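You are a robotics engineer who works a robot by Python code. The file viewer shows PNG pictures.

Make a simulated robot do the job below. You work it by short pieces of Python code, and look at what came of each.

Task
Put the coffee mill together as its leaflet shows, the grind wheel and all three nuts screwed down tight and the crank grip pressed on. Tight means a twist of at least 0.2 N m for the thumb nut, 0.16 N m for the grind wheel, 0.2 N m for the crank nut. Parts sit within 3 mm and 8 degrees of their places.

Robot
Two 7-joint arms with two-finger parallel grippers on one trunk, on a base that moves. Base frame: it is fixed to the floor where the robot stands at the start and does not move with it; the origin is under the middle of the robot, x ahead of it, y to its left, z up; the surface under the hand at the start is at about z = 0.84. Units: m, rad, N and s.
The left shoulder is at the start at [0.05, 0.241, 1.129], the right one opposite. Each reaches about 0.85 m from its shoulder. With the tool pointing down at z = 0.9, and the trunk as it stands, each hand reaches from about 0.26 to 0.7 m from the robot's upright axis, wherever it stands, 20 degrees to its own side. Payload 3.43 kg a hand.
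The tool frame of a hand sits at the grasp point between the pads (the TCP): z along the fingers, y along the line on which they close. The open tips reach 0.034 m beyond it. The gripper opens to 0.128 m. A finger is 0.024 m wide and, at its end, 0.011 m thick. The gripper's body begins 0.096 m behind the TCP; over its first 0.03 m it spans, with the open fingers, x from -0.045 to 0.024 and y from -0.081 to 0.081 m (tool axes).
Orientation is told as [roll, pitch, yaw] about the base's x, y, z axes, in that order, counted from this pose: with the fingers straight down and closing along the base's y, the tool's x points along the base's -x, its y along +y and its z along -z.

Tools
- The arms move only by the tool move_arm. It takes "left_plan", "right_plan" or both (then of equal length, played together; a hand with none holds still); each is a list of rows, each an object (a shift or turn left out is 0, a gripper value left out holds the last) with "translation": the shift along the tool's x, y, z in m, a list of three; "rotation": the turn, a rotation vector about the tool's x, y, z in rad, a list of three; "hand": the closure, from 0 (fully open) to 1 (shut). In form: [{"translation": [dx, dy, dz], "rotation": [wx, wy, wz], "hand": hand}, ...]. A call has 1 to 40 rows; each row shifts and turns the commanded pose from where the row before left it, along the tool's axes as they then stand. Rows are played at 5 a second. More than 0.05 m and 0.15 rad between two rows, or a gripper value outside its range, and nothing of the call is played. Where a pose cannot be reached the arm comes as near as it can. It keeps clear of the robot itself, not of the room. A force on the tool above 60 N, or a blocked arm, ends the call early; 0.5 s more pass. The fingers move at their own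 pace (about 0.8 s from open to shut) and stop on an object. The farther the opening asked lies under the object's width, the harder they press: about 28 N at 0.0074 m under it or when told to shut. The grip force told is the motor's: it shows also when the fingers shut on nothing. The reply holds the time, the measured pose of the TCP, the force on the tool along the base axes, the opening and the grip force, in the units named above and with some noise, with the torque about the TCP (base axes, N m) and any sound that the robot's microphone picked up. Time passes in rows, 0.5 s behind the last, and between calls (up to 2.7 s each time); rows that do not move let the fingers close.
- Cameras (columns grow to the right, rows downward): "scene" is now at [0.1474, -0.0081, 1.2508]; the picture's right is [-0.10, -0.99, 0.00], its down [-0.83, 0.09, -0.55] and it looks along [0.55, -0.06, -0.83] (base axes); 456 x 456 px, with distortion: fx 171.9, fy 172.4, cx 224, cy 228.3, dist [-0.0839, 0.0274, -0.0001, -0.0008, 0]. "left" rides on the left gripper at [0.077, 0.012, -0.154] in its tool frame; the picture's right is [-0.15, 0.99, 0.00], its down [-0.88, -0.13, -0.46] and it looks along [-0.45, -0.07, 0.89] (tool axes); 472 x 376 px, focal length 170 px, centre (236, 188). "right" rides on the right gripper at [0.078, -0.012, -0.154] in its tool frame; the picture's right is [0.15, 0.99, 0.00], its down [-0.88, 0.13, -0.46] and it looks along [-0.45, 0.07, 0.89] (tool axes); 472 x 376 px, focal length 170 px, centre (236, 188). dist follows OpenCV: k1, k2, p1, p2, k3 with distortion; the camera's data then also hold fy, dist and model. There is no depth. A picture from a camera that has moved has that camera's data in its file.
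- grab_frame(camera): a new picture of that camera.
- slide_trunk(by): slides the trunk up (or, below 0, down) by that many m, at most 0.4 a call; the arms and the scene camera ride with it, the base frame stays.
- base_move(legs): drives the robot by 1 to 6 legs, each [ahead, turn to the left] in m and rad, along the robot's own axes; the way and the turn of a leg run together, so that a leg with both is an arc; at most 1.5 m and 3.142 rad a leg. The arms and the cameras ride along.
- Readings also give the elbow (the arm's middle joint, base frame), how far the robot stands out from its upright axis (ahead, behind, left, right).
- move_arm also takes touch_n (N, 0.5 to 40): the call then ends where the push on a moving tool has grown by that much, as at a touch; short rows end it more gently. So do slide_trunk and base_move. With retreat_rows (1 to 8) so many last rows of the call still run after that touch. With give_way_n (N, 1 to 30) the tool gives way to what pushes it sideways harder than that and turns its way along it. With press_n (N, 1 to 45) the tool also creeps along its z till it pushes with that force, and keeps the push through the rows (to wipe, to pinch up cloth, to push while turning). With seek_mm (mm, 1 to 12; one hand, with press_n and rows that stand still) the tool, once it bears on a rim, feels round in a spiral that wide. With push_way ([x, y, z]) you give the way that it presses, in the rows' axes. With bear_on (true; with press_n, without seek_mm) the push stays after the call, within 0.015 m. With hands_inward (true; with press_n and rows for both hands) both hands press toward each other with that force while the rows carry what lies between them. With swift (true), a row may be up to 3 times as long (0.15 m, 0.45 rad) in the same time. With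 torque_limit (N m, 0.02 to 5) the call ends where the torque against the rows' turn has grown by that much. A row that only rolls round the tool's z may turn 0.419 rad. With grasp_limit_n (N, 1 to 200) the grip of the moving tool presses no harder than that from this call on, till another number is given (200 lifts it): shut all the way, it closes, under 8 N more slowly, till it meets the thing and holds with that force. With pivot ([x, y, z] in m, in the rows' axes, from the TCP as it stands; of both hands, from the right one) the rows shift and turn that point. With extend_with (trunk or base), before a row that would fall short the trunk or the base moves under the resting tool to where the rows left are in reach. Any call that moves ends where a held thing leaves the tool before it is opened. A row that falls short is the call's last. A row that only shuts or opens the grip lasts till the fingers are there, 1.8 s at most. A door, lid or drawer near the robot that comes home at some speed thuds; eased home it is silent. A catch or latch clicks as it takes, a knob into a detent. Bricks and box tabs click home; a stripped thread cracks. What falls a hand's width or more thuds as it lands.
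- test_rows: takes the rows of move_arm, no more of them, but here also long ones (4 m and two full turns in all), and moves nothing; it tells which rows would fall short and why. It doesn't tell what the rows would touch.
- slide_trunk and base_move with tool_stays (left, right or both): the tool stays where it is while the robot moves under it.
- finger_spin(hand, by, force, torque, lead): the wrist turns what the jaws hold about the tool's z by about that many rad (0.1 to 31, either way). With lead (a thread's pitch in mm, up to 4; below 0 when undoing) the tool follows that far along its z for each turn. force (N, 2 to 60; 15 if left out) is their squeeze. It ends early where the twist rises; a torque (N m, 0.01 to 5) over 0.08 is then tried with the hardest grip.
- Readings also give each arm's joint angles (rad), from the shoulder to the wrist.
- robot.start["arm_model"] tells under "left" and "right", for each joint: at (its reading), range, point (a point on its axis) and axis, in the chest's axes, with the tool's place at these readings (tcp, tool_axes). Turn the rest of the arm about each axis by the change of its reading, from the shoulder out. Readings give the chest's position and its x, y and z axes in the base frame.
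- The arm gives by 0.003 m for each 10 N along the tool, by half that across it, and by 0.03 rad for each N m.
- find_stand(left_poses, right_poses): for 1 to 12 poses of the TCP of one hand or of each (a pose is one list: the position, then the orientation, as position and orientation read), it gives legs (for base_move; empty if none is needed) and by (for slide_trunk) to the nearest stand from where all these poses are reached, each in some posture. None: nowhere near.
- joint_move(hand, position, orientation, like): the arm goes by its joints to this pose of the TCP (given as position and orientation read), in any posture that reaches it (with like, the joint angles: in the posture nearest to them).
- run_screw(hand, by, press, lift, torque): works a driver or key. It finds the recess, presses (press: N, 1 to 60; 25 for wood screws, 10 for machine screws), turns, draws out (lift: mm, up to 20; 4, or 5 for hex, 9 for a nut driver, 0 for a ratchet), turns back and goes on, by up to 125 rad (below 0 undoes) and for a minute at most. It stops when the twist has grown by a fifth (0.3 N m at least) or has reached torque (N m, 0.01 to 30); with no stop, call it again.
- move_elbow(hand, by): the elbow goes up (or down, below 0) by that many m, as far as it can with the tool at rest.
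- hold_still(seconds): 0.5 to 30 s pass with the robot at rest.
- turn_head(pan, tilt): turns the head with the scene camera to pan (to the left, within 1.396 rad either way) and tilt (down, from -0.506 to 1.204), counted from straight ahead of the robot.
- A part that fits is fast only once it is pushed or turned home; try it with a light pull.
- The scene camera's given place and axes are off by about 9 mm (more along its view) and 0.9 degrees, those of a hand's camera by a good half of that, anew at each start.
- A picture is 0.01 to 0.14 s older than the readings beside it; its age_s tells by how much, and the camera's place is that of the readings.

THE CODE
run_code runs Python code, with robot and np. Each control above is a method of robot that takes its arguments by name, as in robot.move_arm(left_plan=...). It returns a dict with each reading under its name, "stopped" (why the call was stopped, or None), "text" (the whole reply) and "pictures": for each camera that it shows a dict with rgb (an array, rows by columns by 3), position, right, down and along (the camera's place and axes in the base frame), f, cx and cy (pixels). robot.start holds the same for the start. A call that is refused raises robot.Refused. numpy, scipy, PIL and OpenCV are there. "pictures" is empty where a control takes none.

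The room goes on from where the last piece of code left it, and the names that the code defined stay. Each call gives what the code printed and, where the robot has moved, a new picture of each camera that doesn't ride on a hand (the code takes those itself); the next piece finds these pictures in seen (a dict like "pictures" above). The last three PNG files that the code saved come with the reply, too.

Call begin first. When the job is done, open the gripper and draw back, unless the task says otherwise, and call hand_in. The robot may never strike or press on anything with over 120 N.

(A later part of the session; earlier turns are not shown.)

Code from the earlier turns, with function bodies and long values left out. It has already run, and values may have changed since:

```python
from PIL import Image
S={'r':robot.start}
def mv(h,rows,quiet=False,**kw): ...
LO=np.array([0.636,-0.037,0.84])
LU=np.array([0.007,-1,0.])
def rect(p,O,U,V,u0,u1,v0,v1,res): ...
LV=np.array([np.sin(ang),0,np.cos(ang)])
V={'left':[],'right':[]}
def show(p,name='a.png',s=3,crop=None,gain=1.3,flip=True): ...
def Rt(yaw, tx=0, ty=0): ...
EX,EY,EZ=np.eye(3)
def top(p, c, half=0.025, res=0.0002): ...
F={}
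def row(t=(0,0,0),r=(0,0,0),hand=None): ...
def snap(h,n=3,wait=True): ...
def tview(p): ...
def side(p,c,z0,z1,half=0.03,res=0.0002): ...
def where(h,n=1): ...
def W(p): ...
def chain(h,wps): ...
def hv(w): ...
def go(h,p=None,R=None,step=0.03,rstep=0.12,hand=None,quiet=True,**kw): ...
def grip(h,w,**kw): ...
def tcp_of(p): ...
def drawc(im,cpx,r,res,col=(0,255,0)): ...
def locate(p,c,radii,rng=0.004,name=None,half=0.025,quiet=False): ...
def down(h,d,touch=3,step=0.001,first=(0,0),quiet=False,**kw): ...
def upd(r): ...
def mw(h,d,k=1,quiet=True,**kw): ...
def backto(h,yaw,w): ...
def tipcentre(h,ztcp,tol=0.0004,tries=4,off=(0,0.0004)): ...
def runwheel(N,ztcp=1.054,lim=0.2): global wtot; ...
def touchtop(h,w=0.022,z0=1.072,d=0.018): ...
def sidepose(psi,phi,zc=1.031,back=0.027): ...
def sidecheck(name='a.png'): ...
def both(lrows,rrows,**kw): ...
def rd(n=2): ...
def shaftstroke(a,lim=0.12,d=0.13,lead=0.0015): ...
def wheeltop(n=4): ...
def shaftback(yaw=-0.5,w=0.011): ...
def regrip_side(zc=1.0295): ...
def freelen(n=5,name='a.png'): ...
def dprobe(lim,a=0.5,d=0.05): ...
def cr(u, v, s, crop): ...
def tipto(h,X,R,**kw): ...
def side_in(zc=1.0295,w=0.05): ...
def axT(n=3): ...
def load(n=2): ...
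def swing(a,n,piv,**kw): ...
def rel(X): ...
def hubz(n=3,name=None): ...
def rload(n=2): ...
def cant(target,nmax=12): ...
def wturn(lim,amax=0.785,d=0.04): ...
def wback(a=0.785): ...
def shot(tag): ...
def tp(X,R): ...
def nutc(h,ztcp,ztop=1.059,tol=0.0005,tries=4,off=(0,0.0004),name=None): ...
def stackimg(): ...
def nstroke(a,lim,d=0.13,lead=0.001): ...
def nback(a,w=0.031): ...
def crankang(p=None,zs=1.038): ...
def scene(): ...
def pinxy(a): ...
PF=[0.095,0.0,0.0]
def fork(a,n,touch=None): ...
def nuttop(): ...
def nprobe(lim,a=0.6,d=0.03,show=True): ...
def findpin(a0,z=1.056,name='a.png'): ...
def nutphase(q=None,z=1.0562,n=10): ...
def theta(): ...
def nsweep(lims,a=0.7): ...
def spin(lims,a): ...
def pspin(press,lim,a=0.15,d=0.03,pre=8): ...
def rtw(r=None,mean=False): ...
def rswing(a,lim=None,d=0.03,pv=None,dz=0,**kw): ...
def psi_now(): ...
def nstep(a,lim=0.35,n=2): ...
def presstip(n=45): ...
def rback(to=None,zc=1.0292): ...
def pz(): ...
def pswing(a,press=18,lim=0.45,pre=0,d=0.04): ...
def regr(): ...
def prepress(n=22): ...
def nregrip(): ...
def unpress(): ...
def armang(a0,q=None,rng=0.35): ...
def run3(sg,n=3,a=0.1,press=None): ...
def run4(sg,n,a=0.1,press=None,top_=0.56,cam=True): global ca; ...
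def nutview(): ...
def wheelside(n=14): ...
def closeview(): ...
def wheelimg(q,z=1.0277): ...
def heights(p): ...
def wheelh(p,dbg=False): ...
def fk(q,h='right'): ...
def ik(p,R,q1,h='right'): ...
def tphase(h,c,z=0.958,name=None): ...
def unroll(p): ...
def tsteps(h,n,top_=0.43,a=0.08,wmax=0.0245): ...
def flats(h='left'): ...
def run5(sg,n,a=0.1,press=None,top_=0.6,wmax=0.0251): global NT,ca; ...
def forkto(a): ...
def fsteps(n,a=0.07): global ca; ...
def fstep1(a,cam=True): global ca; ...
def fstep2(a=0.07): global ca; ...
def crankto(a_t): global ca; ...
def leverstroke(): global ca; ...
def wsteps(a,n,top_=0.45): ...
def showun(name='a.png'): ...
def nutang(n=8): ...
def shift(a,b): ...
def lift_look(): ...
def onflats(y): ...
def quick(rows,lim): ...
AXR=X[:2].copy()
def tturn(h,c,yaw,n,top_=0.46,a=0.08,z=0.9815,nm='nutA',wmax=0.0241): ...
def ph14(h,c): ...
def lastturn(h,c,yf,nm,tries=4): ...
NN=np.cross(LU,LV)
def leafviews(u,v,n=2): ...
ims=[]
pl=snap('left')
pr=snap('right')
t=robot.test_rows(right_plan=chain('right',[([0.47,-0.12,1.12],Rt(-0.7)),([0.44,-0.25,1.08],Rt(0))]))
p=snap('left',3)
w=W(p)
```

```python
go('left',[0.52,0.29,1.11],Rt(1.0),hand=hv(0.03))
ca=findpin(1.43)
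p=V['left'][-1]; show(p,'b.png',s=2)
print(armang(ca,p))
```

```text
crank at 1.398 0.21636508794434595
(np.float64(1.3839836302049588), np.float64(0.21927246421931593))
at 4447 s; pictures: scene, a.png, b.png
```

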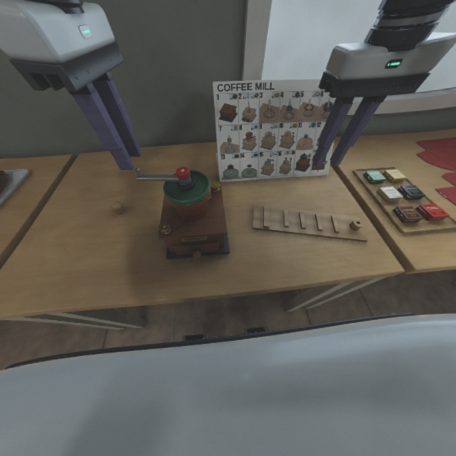

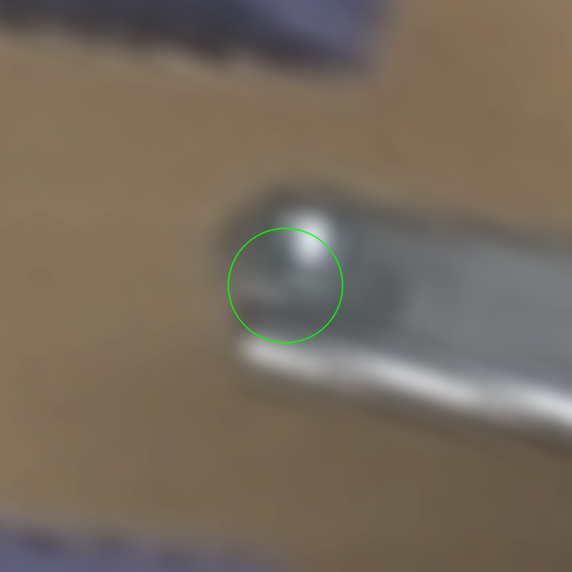

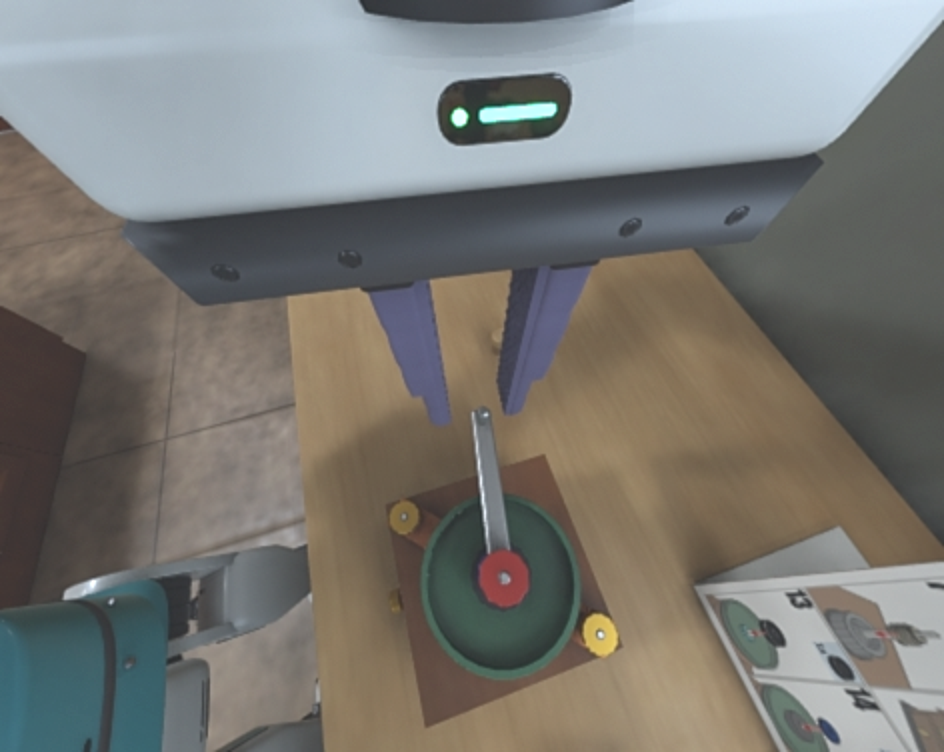

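```python
print(PF, AXR)
ca=1.40
r=forkto(1.405); print(r['stopped'],r['left_position'],r['left_contact_force'])
if not r['stopped']:
    crankto(0.785)
p=snap('left',3); show(p,'b.png',s=2); print(armang(0.785,p), S['r']['left_position'],S['r']['left_orientation'])
```

```text
[0.095, 0.0, 0.0] [0.4328 0.0553]
None [0.4476, 0.1466, 1.0768] [0.0, 0.5, 0.1]
   crank at 0.785
(np.float64(0.7350373152118547), np.float64(0.22369349369159744)) [0.5054, 0.1145, 1.077] [-0.002, -0.001, 0.707]
at 4458 s; pictures: scene, b.png
```

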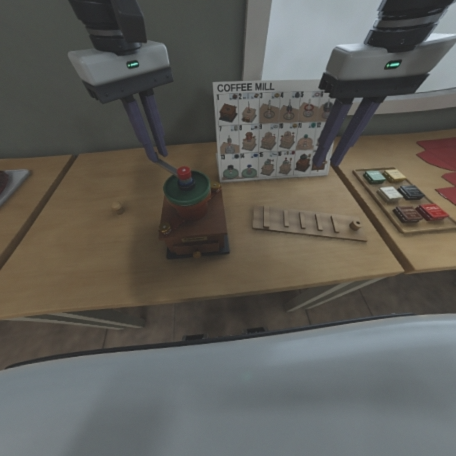

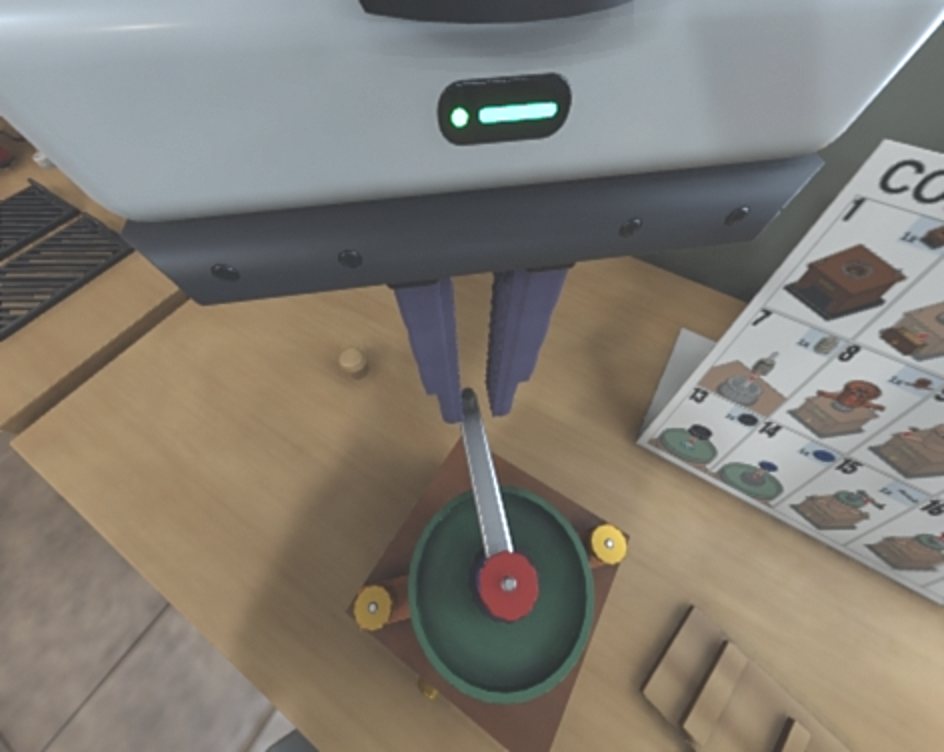

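```python
grip('left',0.036,quiet=True)
mw('left',[0,0,0.022],3)
PV=[]
c=np.r_[AXR+0.095*np.array([np.cos(0.74),np.sin(0.74)]),1.056]
ims=[]
for yaw in (0.74,-0.5,2.3):
    go('left',[c[0],c[1],1.10],Rt(yaw),hand=hv(0.05))
    p=snap('left',5); PV.append(p); w=W(p)
    a=np.clip(top(w,c,0.02,0.0001)*1.3,0,255).astype(np.uint8).copy(); drawc(a,(200,200),0.004,0.0001)
    b=side(w,c,1.025,1.065,half=0.02,res=0.0001)
    ims.append(np.vstack([a[:400,:400],b[:400,:400]]))
Image.fromarray(np.hstack(ims)).save('a.png'); print(c)
```

```text
[0.503  0.1194 1.056 ]
at 4470 s; pictures: scene, a.png
```

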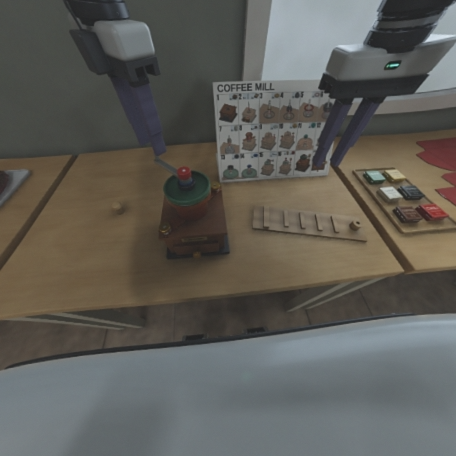

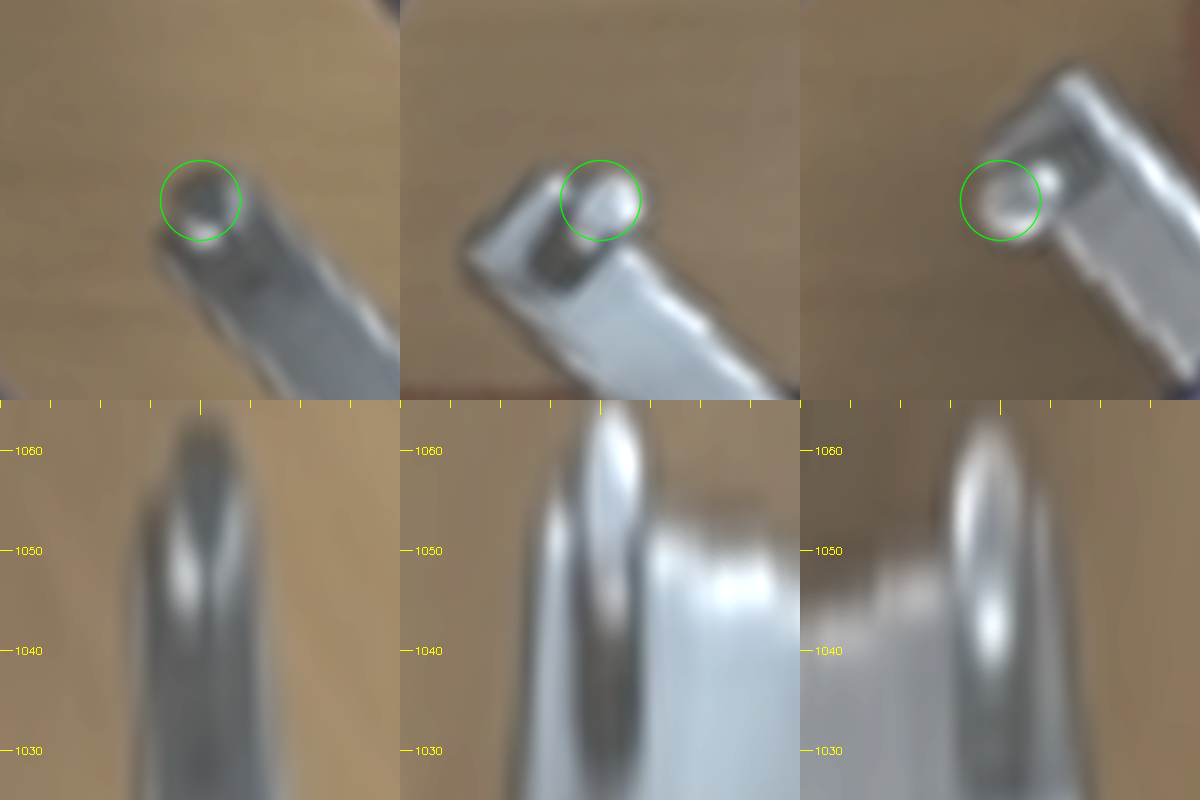

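```python
PIN=np.array([0.5028,0.1184,1.056])
K=F['knob'].copy()
d=np.array([np.cos(0.6),np.sin(0.6),0])
P1=np.r_[K[:2],0.93]-0.04*d
t=robot.test_rows(left_plan=chain('left',[([0.52,0.30,1.10],Rt(0.6)),(P1+[0,0,0.08],Rt(0.6,0,-0.8)),(P1,Rt(0.6,0,-0.8))])); print(t['text'][:400])
go('left',[0.52,0.30,1.10],Rt(0.6),hand=hv(0.09))
go('left',P1+[0,0,0.08],Rt(0.6,0,-0.8))
print(S['r']['left_elbow'])
go('left',P1,Rt(0.6,0,-0.8),touch_n=5)
print(S['r']['left_elbow'])
p=snap('left',8); show(p,'b.png',s=2); w=W(p); print(w['position'])
Image.fromarray(side(w,K,0.825,0.89,half=0.03,res=0.0001)).save('a.png')
```

```text
every row is in reach
[0.2469, 0.4674, 1.2226]
[0.2635, 0.4607, 1.1916]
[0.3564 0.2045 0.9845]
at 4479 s; pictures: scene, b.png, a.png
```

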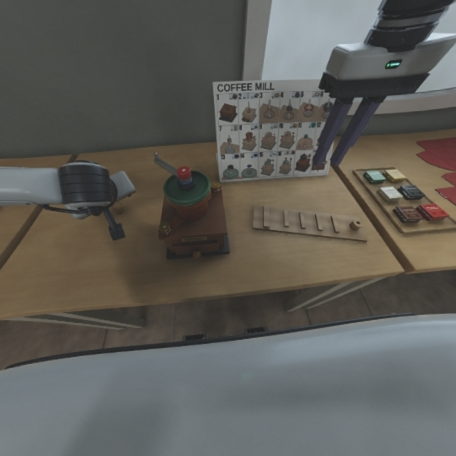

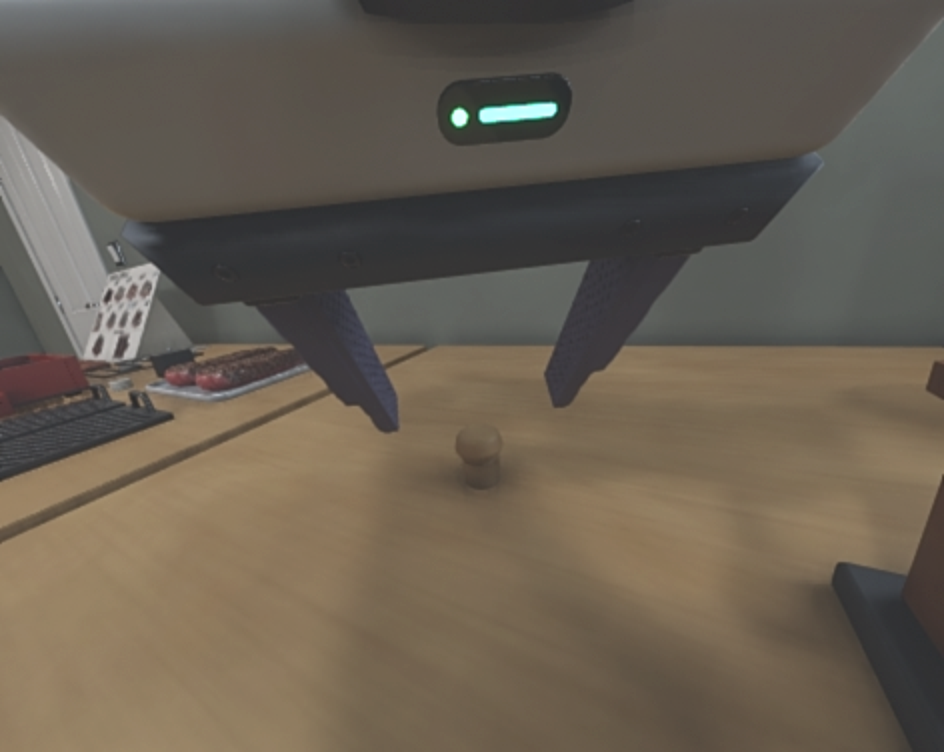

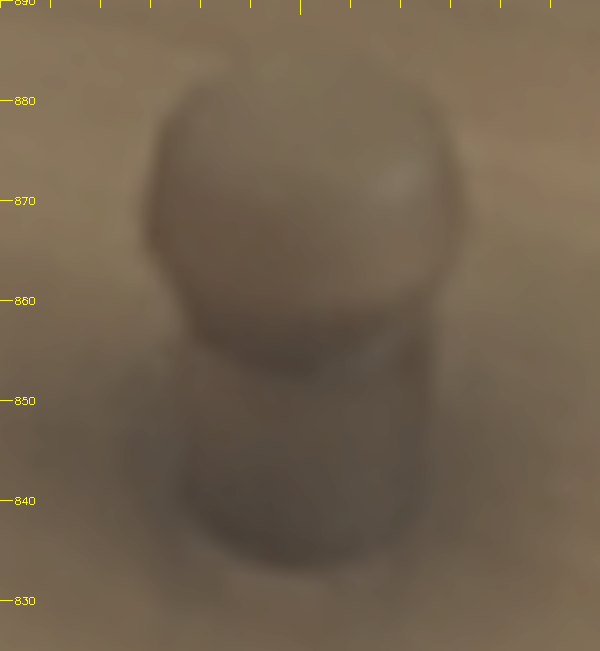

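```python
go('left',P1+[0,0.01,0.09],Rt(0.6,0,-0.8))
go('left',[K[0],K[1],1.0],Rt(0.6),hand=hv(0.05))
KO=[]
ims=[]
for yaw in (0.6,2.2,-0.4):
    go('left',[K[0],K[1],0.915],Rt(yaw),hand=hv(0.06))
    p=snap('left',5); KO.append(p)
    X,Xt=locate(p,np.r_[K[:2],0.868],[0.016],rng=0.003,name='c.png',half=0.025)
    ims.append(np.array(Image.open('c.png').resize((400,400))))
Image.fromarray(np.hstack(ims)).save('a.png')
```

```text
world [0.5355 0.3094 0.868 ] tool(mm) [-2.49 -1.23 48.21] score 0.41
world [0.5355 0.3091 0.868 ] tool(mm) [ 0.18  0.76 46.06] score 0.43
world [0.5373 0.3108 0.868 ] tool(mm) [-2.61  2.87 45.54] score 0.43
at 4493 s; pictures: scene, c.png, a.png
```

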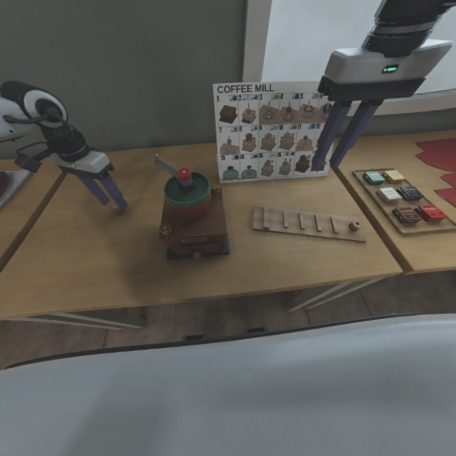

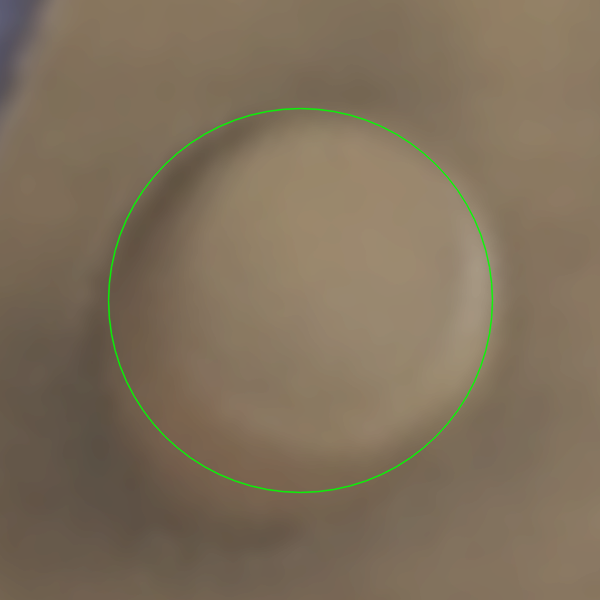

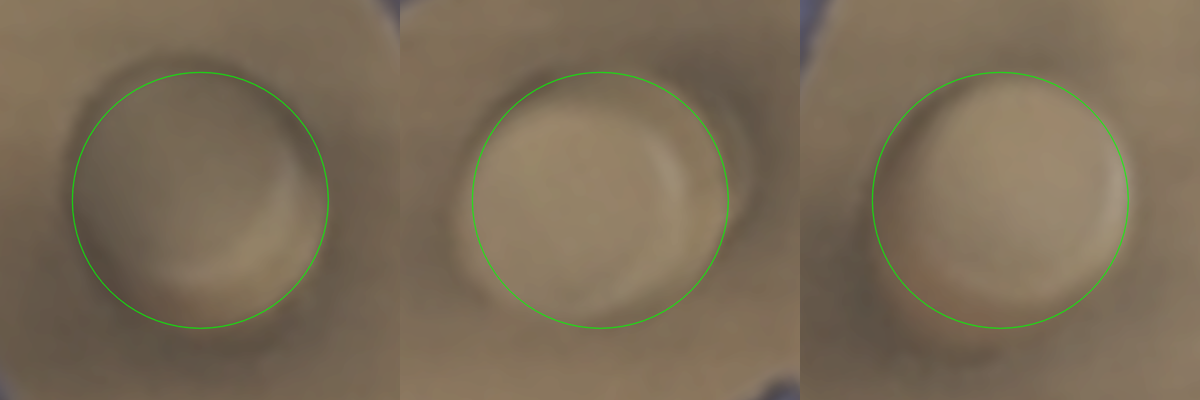

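```python
K=np.array([0.536,0.3098,0.868])
go('left',[K[0],K[1],0.915],Rt(0.74),hand=hv(0.046))
t,Ra=where('left'); print(t)
e=Ra.T@(np.r_[K[:2],0.893]-t)
r=mv('left',[row(e/8)]*8,quiet=True,touch_n=3)
p=snap('left',4); X,Xt=locate(p,K,[0.016],rng=0.002,name='a.png'); print(tcp_of(p)[0])
show(p,'b.png',s=5,crop=(170,110,310,230))
```

```text
[0.5357 0.3099 0.914 ]
world [0.5379 0.3121 0.868 ] tool(mm) [-3.76  0.62 26.36] score 0.45
[0.5355 0.3092 0.8944]
at 4498 s; pictures: scene, a.png, b.png
```

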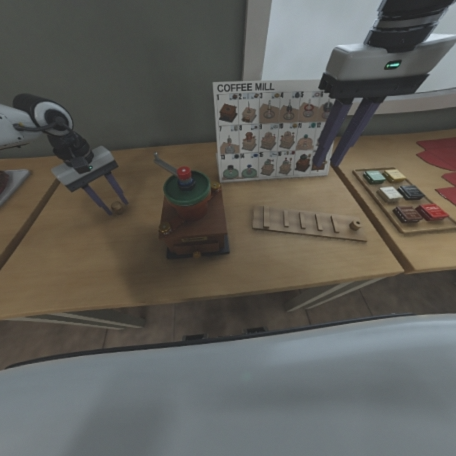

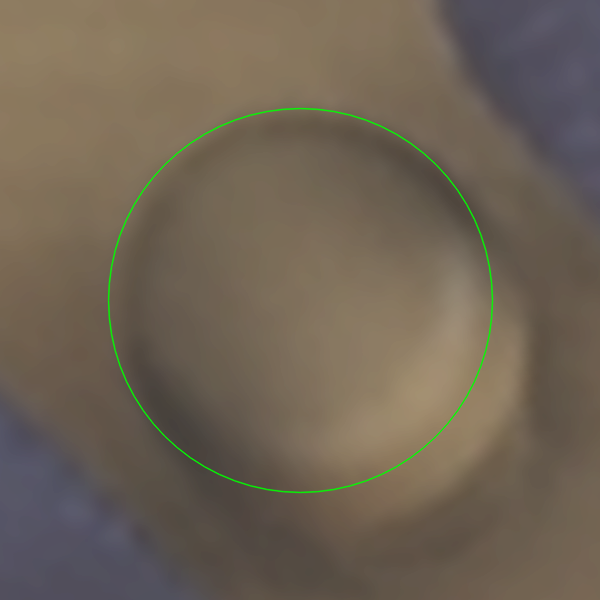

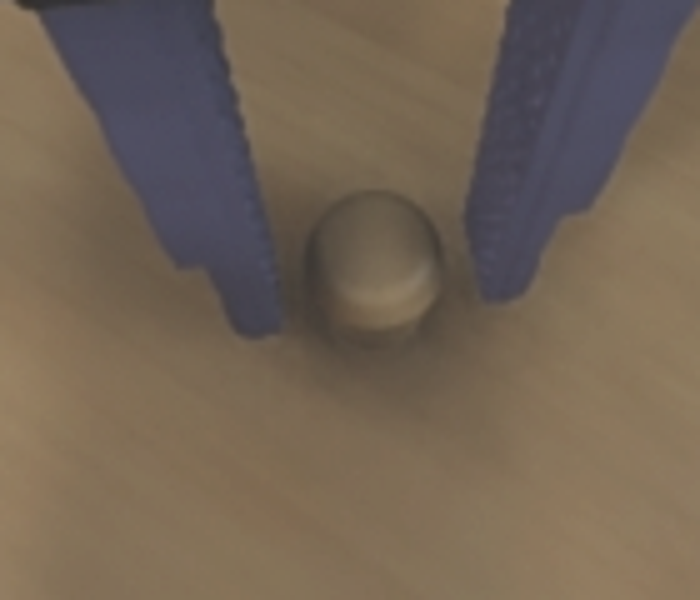

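```python
grip('left',0.036,quiet=True)
r=grip('left',0.0,grasp_limit_n=15)
p0=snap('left',4); TK0=tcp_of(p0)[0]; print('tcp at pick',TK0, rd(2)[:6])
mv('left',[row([0,0,-0.003])]*2+[row([0,0,-0.01])]*3,quiet=True)
pk=snap('left',5); print(S['r']['left_width'],S['r']['left_finger_force'],rd(2)[:6])
show(pk,'b.png',s=5,crop=(170,110,310,230)); show(p0,'a.png',s=5,crop=(170,110,310,230))
```

```text
left t 4499.6 p [0.5363, 0.3095, 0.8943] o [-0.002, 0.003, 0.739] F [0.1, 0.4, 1.0] T [0.0, 0.0, 0.01] w 0.0318 g 13.3 stop None
   > left joints allow a turn about the tool's z of: [1.047, -4.887]
tcp at pick [0.5356 0.3092 0.8943] [-0.025  0.02  -0.145  0.035 -0.015  0.02 ]
0.0314 13.7 [ 0.    -0.17  -0.235  0.02   0.005  0.01 ]
at 4504 s; pictures: scene, b.png, a.png
```

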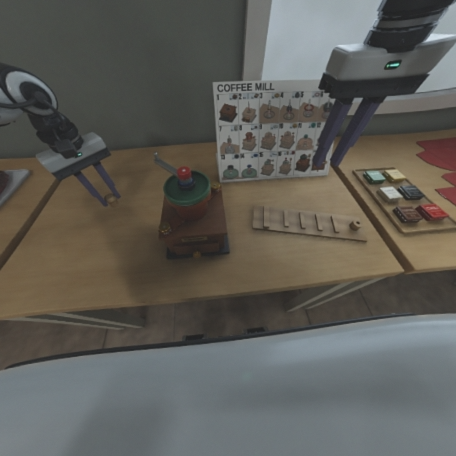

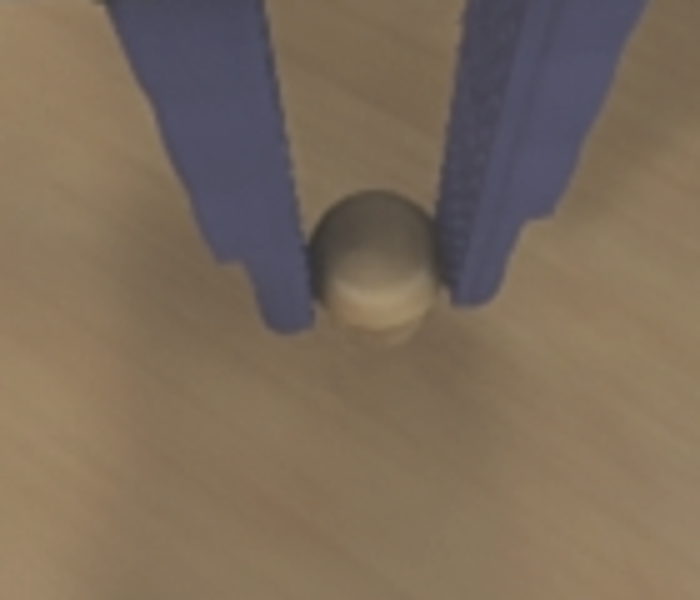

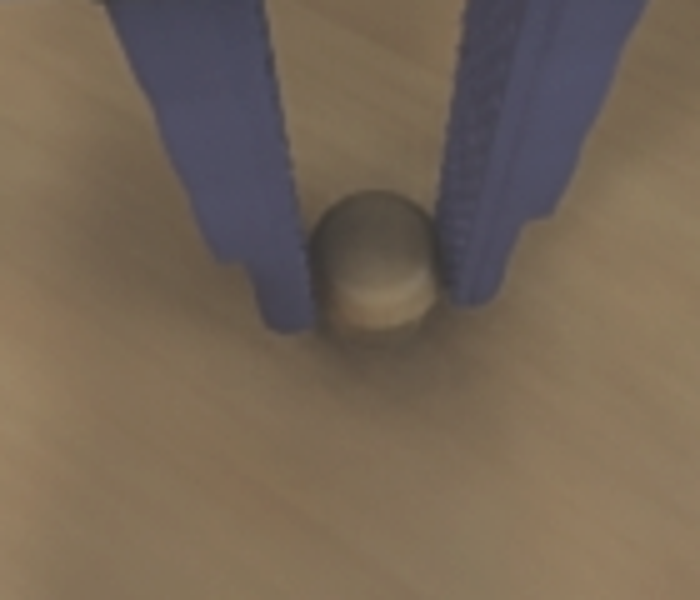

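```python
r=grip('left',0.0,grasp_limit_n=200,quiet=True)
go('left',[0.53,0.30,1.14],Rt(0.74))
go('left',[PIN[0],PIN[1],1.14],Rt(0.74))
p=snap('left',6); print(S['r']['left_width'],S['r']['left_finger_force'])
def knobview(p,name):
    t=tview(p); ims=[]
    for z,r in ((0.0263,0.016),(0.0543,0.012)):
        im=np.clip(rect(t,np.array([0,0,z]),EY*-1,-EX,-0.025,0.025,-0.025,0.025,0.0001)*1.5,0,255).astype(np.uint8).copy(); drawc(im,(250,250),r,0.0001); ims.append(im[:500,:500])
    Image.fromarray(np.hstack(ims)).save(name)
knobview(p,'a.png'); show(p,'b.png',s=5,crop=(170,110,310,230))
```

```text
0.0309 26.9
at 4509 s; pictures: scene, a.png, b.png
```

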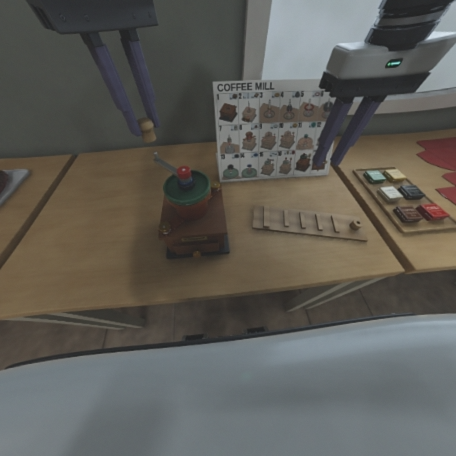

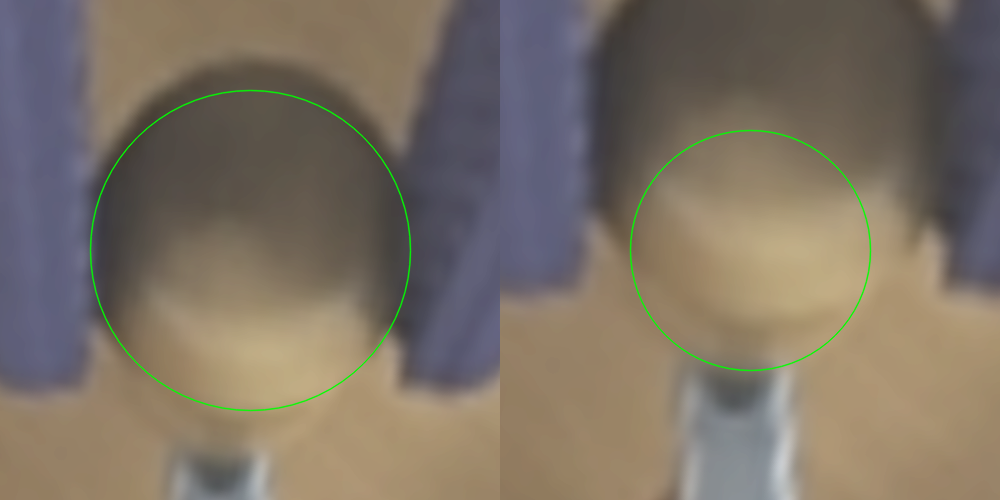

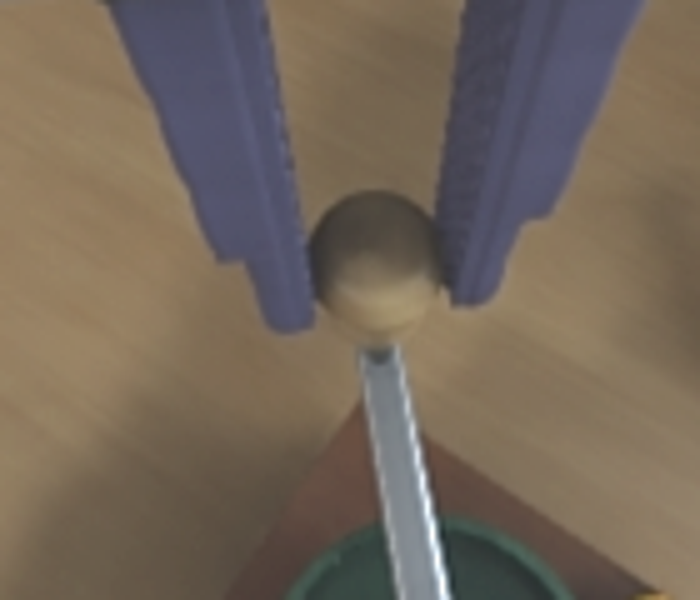

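```python
ims=[]
for yaw in (2.3,0.74):
    go('left',[PIN[0],PIN[1],1.18],Rt(yaw))
    p=snap('left',6); w=W(p)
    a=np.clip(top(w,PIN,0.02,0.0001)*1.3,0,255).astype(np.uint8).copy(); drawc(a,(200,200),0.0035,0.0001)
    b=np.clip(top(w,np.r_[PIN[:2],1.038],0.02,0.0001)*1.3,0,255).astype(np.uint8).copy(); drawc(b,(200,200),0.0035,0.0001)
    ims.append(np.vstack([a[:400,:400],b[:400,:400]])); print(tcp_of(p)[0])
Image.fromarray(np.hstack(ims)).save('a.png')
```

```text
[0.5046 0.1178 1.1795]
[0.5026 0.118  1.1791]
at 4516 s; pictures: scene, a.png
```

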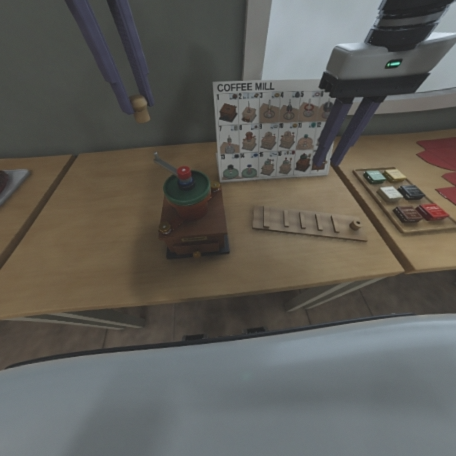

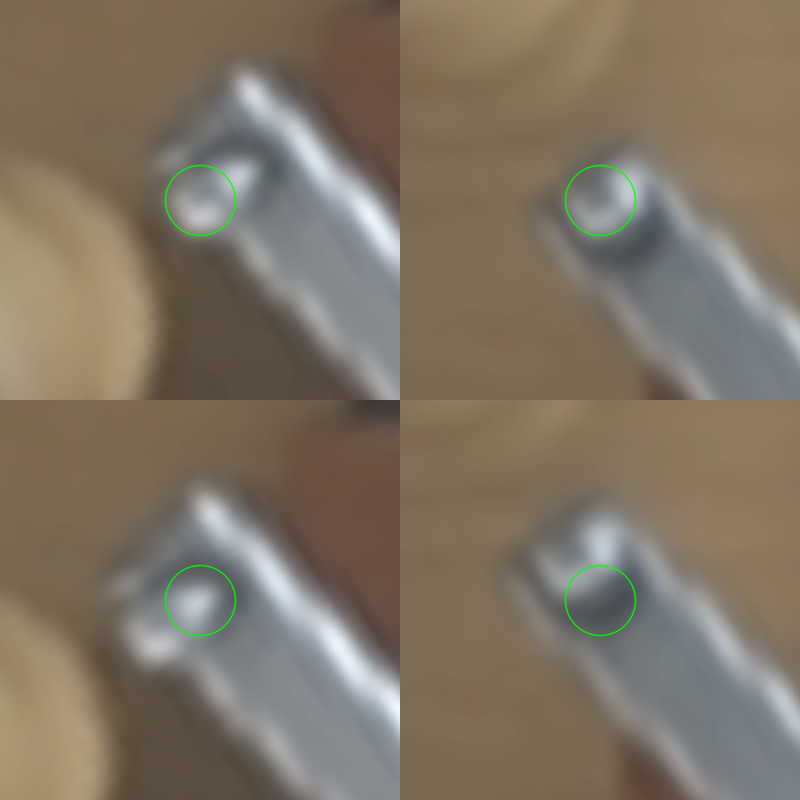

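```python
go('left',[PIN[0],PIN[1],1.122],Rt(0.74),step=0.015)
for k in range(4):
    p=snap('left',3); t,Ra=tcp_of(p); b=t+Ra@np.array([0,0,0.0543]); e=PIN[:2]-b[:2]; print('bottom',b,'err',e*1000)
    if np.abs(e).max()<0.0005: break
    mw('left',[e[0]*0.9,e[1]*0.9,-0.002])
print(rd(2)[:6])
r,t=down('left',t[2]-1.091,2.5,0.001)
m=rd(3); print(m[:6])
p=snap('left',4); knobview(p,'a.png'); show(p,'b.png',s=5,crop=(170,110,310,230))
```

```text
bottom [0.5023 0.1188 1.0677] err [ 0.53   -0.4314]
bottom [0.5024 0.1184 1.0645] err [ 0.3796 -0.    ]
[-0.08  -0.25  -0.21  -0.005 -0.025 -0.01 ]
down: tcp [0.5025 0.1201 1.0923] F [0.7, 0.1, 0.5] T [-0.03, 0.04, -0.01] w 0.0309 free []
[ 0.2433  0.12    1.0667  0.     -0.0067  0.0067]
at 4528 s; pictures: scene, a.png, b.png
```

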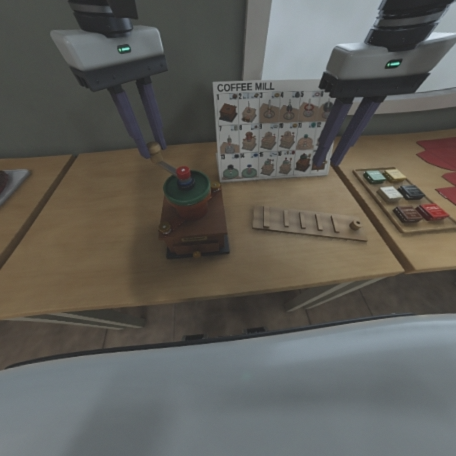

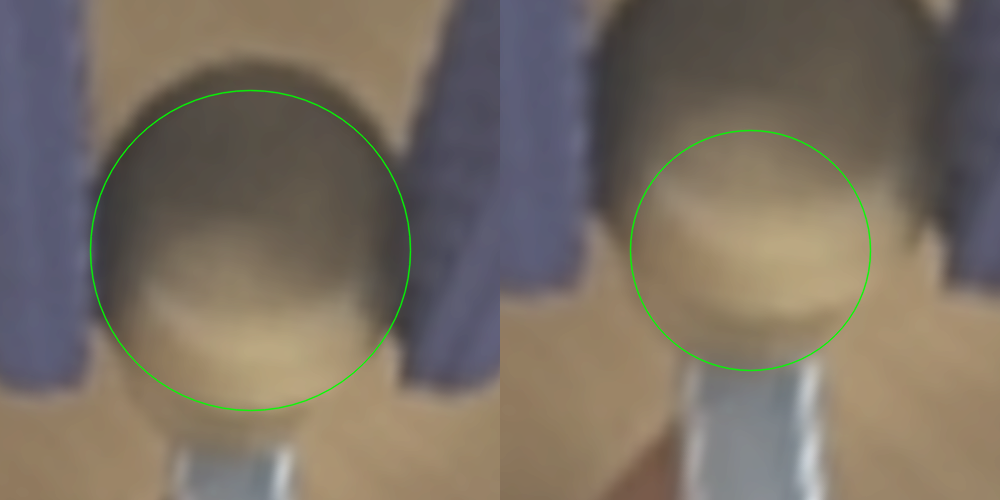

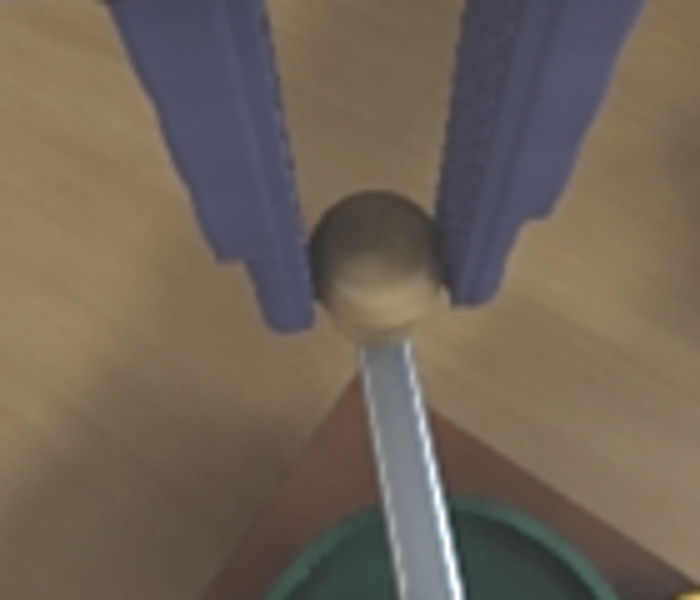

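```python
LOG=[]
def pstep(d=0.001):
    r=mv('left',[row([0,0,d])],quiet=True); m=rd(2); p=snap('left',2,wait=False); t=tcp_of(p)[0]
    LOG.append((t,m[:6],p)); print('z %.4f'%t[2],np.round(t[:2],4),'F',np.round(m[:3],2),'T',np.round(m[3:6],3),'w',S['r']['left_width'],[l for l in r['text'].split('\n') if 'sound' in l or 'heard' in l]); return m[2]
for k in range(10):
    if pstep()>11: break
p=snap('left',4); knobview(p,'a.png'); show(p,'b.png',s=2)
```

```text
!! ['heard: snap']
z 1.0921 [0.5025 0.1204] F [0.72 0.55 2.18] T [ 0.005 -0.005  0.   ] w 0.0309 ['heard: snap']
z 1.0919 [0.5027 0.1202] F [1.52 1.6  4.3 ] T [ 0.035  0.03  -0.03 ] w 0.0309 []
z 1.0925 [0.5032 0.1197] F [0.98 1.12 5.64] T [ 0.02   0.03  -0.025] w 0.0309 []
z 1.0920 [0.5029 0.12  ] F [2.51 2.5  8.49] T [ 0.06  -0.015  0.005] w 0.0309 []
z 1.0920 [0.5029 0.12  ] F [2.7  2.4  8.24] T [ 0.06  -0.015 -0.02 ] w 0.0309 []
z 1.0918 [0.5033 0.1198] F [ 2.61  2.8  10.15] T [ 0.09 -0.02  0.  ] w 0.0309 []
z 1.0920 [0.5031 0.1193] F [ 3.44  4.03 11.95] T [ 0.125 -0.03  -0.04 ] w 0.0309 []
at 4538 s; pictures: scene, a.png, b.png
```

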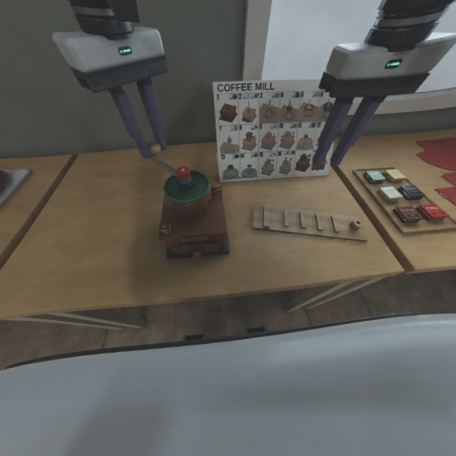

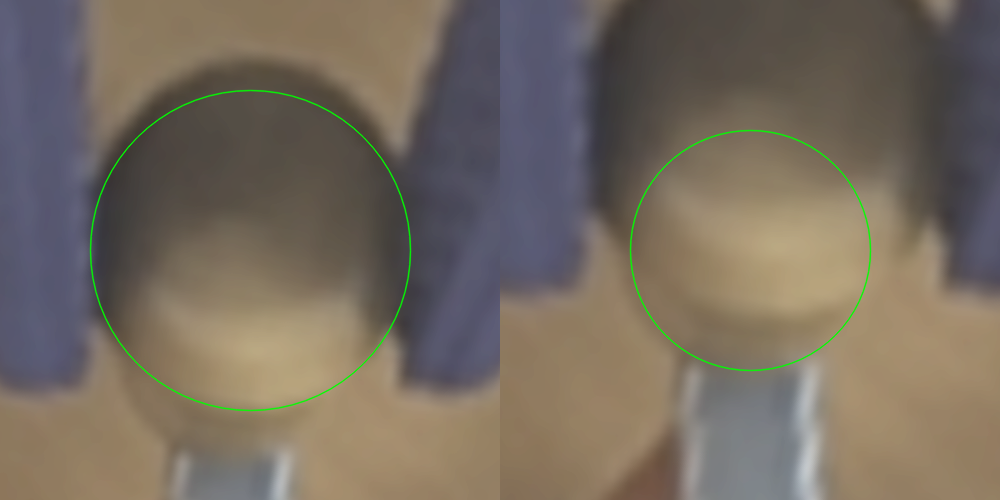

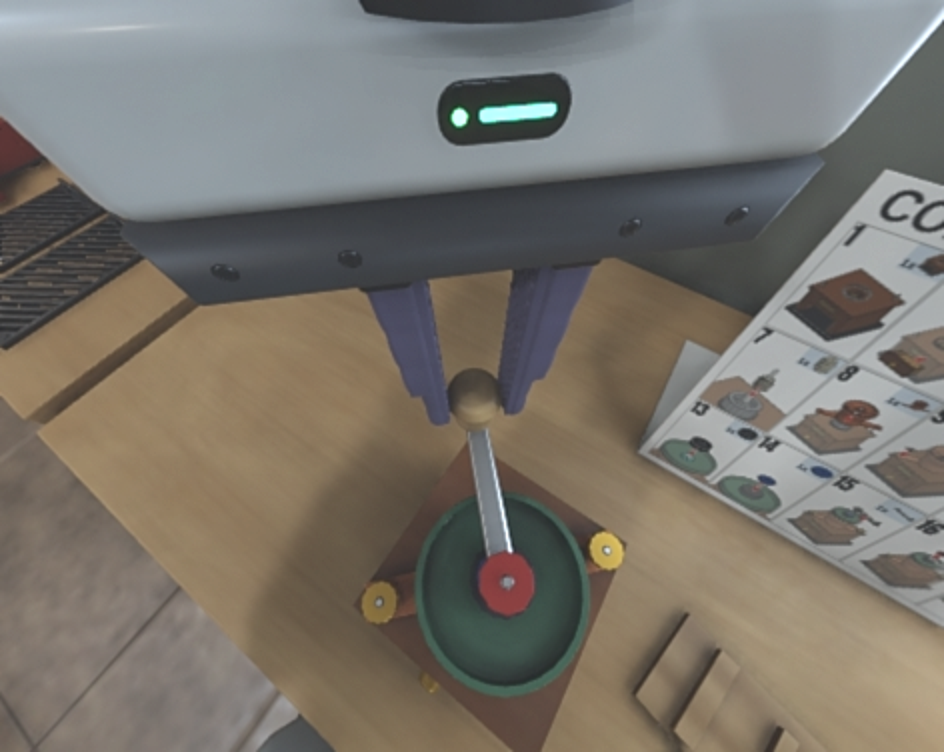

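```python
for k in range(14):
    f=pstep(-0.001)
    if f<-1.6 or LOG[-1][0][2]>1.097: break
p=snap('left',4); knobview(p,'a.png')
```

```text
z 1.0920 [0.5031 0.1195] F [ 2.97  2.66 10.29] T [ 0.105 -0.06  -0.01 ] w 0.0309 []
z 1.0921 [0.503  0.1195] F [2.59 2.37 8.57] T [ 0.095 -0.085  0.015] w 0.0309 []
z 1.0923 [0.503  0.1196] F [2.37 2.2  6.62] T [ 0.045 -0.065  0.   ] w 0.0309 []
z 1.0918 [0.5029 0.1198] F [1.41 1.88 6.26] T [ 0.055 -0.045 -0.025] w 0.0309 []
z 1.0912 [0.5033 0.1189] F [0.64 1.3  3.34] T [ 0.06  -0.09  -0.065] w 0.0309 []
z 1.0912 [0.5033 0.1189] F [0.67 1.38 3.2 ] T [ 0.055 -0.075 -0.025] w 0.0309 []
z 1.0924 [0.5029 0.1186] F [ 0.24 -0.02  0.04] T [ 0.005 -0.045  0.01 ] w 0.0309 []
z 1.0928 [0.5029 0.1185] F [-0.61 -0.4  -2.11] T [ 0.06  -0.025 -0.015] w 0.0309 []
at 4550 s; pictures: scene, a.png
```

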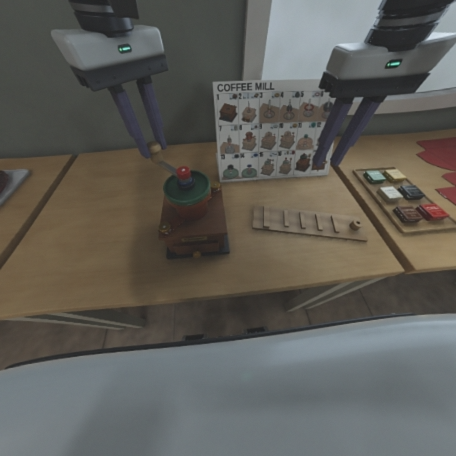

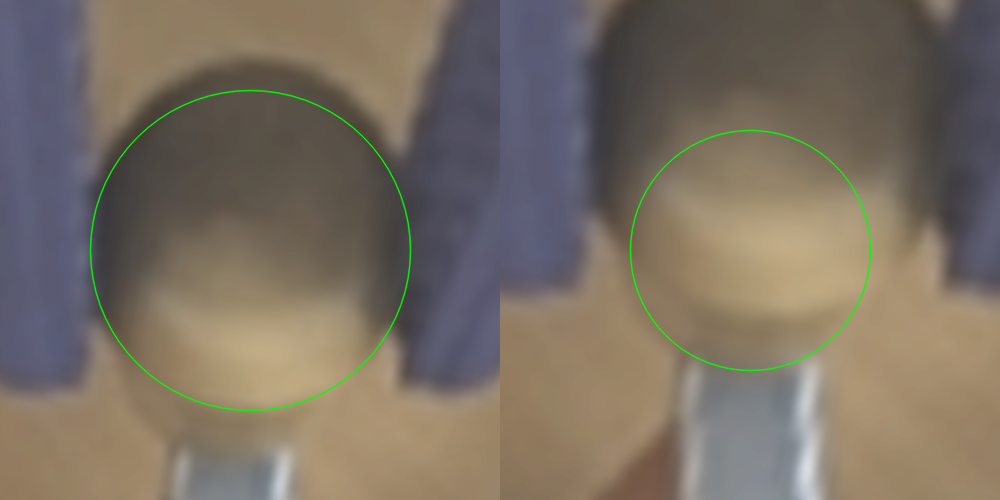

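```python
pstep(0.001)
grip('left',0.040,quiet=True)
p=snap('left',3); t,Ra=tcp_of(p); print(t,rd(2)[:3]); print(armang(0.74,p))
PFk=list(Ra.T@(np.r_[AXR,t[2]]-t)); print(PFk)
tr=robot.test_rows(left_plan=chain('left',[(np.r_[AXR+0.095*np.array([np.cos(a),np.sin(a)]),t[2]],Rt(a)) for a in np.linspace(0.6,-0.4,6)])); print(tr['text'][:300])
for k in range(3):
    r=upd(robot.move_arm(left_plan=[row(r=[0,0,0.038])]*10,pivot=PFk,touch_n=4))
    print(r['stopped'],r['left_position'],r['left_orientation'],r['left_contact_force'])
    if r['stopped']: break
p=snap('left',3); show(p,'b.png',s=2); print(armang(S['r']['left_orientation'][2],p))
```

```text
z 1.0927 [0.503  0.1186] F [-0.19 -0.18 -0.78] T [ 0.015 -0.015 -0.015] w 0.0309 []
[0.5025 0.1189 1.0922] [ 0.065 -0.045  0.015]
(np.float64(0.7401185718631681), np.float64(0.24523192928877965))
[np.float64(0.09434507809423902), np.float64(0.00011590191892021519), np.float64(0.00018358236455772884)]
every row is in reach
None [0.5209, 0.0877, 1.0905] [0.004, 0.003, 0.356] [-0.3, 0.3, 0.1]
None [0.5277, 0.0537, 1.0901] [0.0, 0.001, -0.023] [0.3, 0.7, 0.1]
None [0.5184, 0.0173, 1.0921] [0.002, 0.004, -0.406] [-0.5, 0.3, -0.5]
(np.float64(-0.39187823245401965), np.float64(0.19961322588583783))
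at 4562 s; pictures: scene, b.png
```

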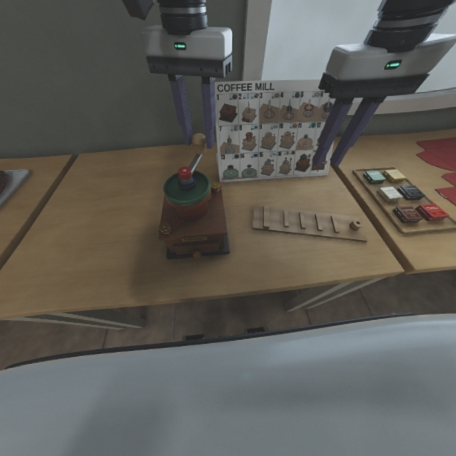

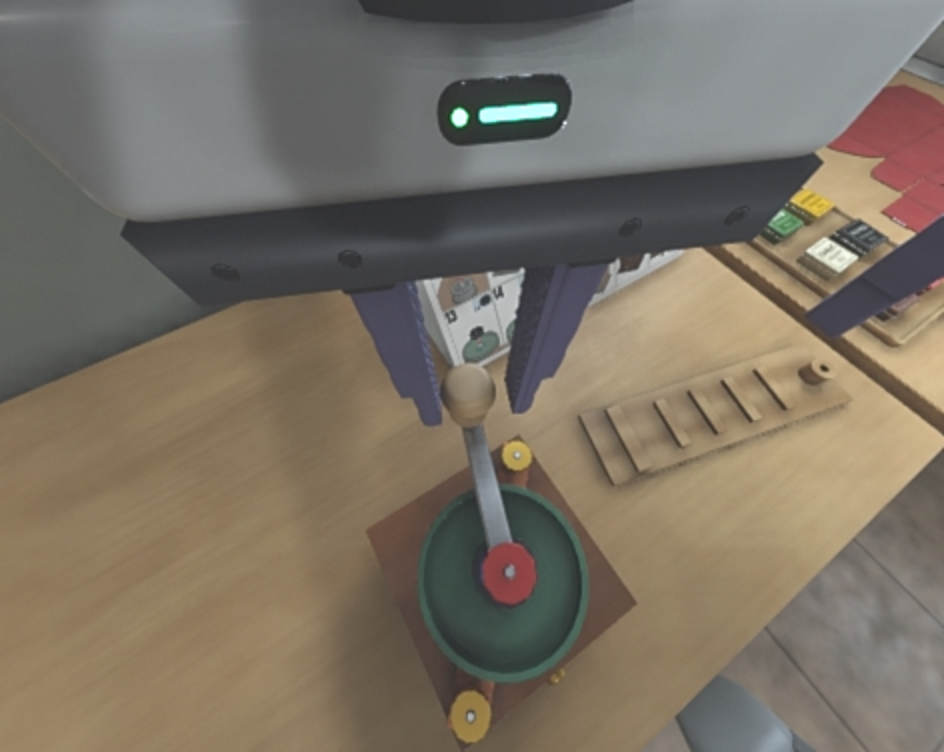

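```python
grip('left',0.056,quiet=True)
mw('left',[0,0,0.05],4)
go('left',[0.47,0.28,1.14],Rt(0.2))
kp=lambda a: AXR+0.0945*np.array([np.cos(a),np.sin(a)])
tr=robot.test_rows(right_plan=chain('right',[([0.46,-0.2,1.14],Rt(-0.2)),(np.r_[kp(-0.39),1.14],Rt(-0.39))]+[(np.r_[kp(a),1.092],Rt(a)) for a in np.linspace(-0.39,-1.65,6)])); print(tr['text'][:300])
go('right',[0.46,-0.2,1.14],Rt(-0.2),hand=hv(0.056)); go('right',np.r_[kp(-0.39),1.125],Rt(-0.39))
p=snap('right',3); show(p,'b.png',s=2); print(armang(-0.39,p))
X,Xt=locate(p,np.r_[kp(-0.39),1.068],[0.016],rng=0.008,name='a.png')
```

```text
every row is in reach
(np.float64(-0.38184015330425497), np.float64(0.2743895593237017))
world [0.5242 0.0204 1.068 ] tool(mm) [-5.5   1.16 57.4 ] score 0.62
at 4570 s; pictures: scene, b.png, a.png
```

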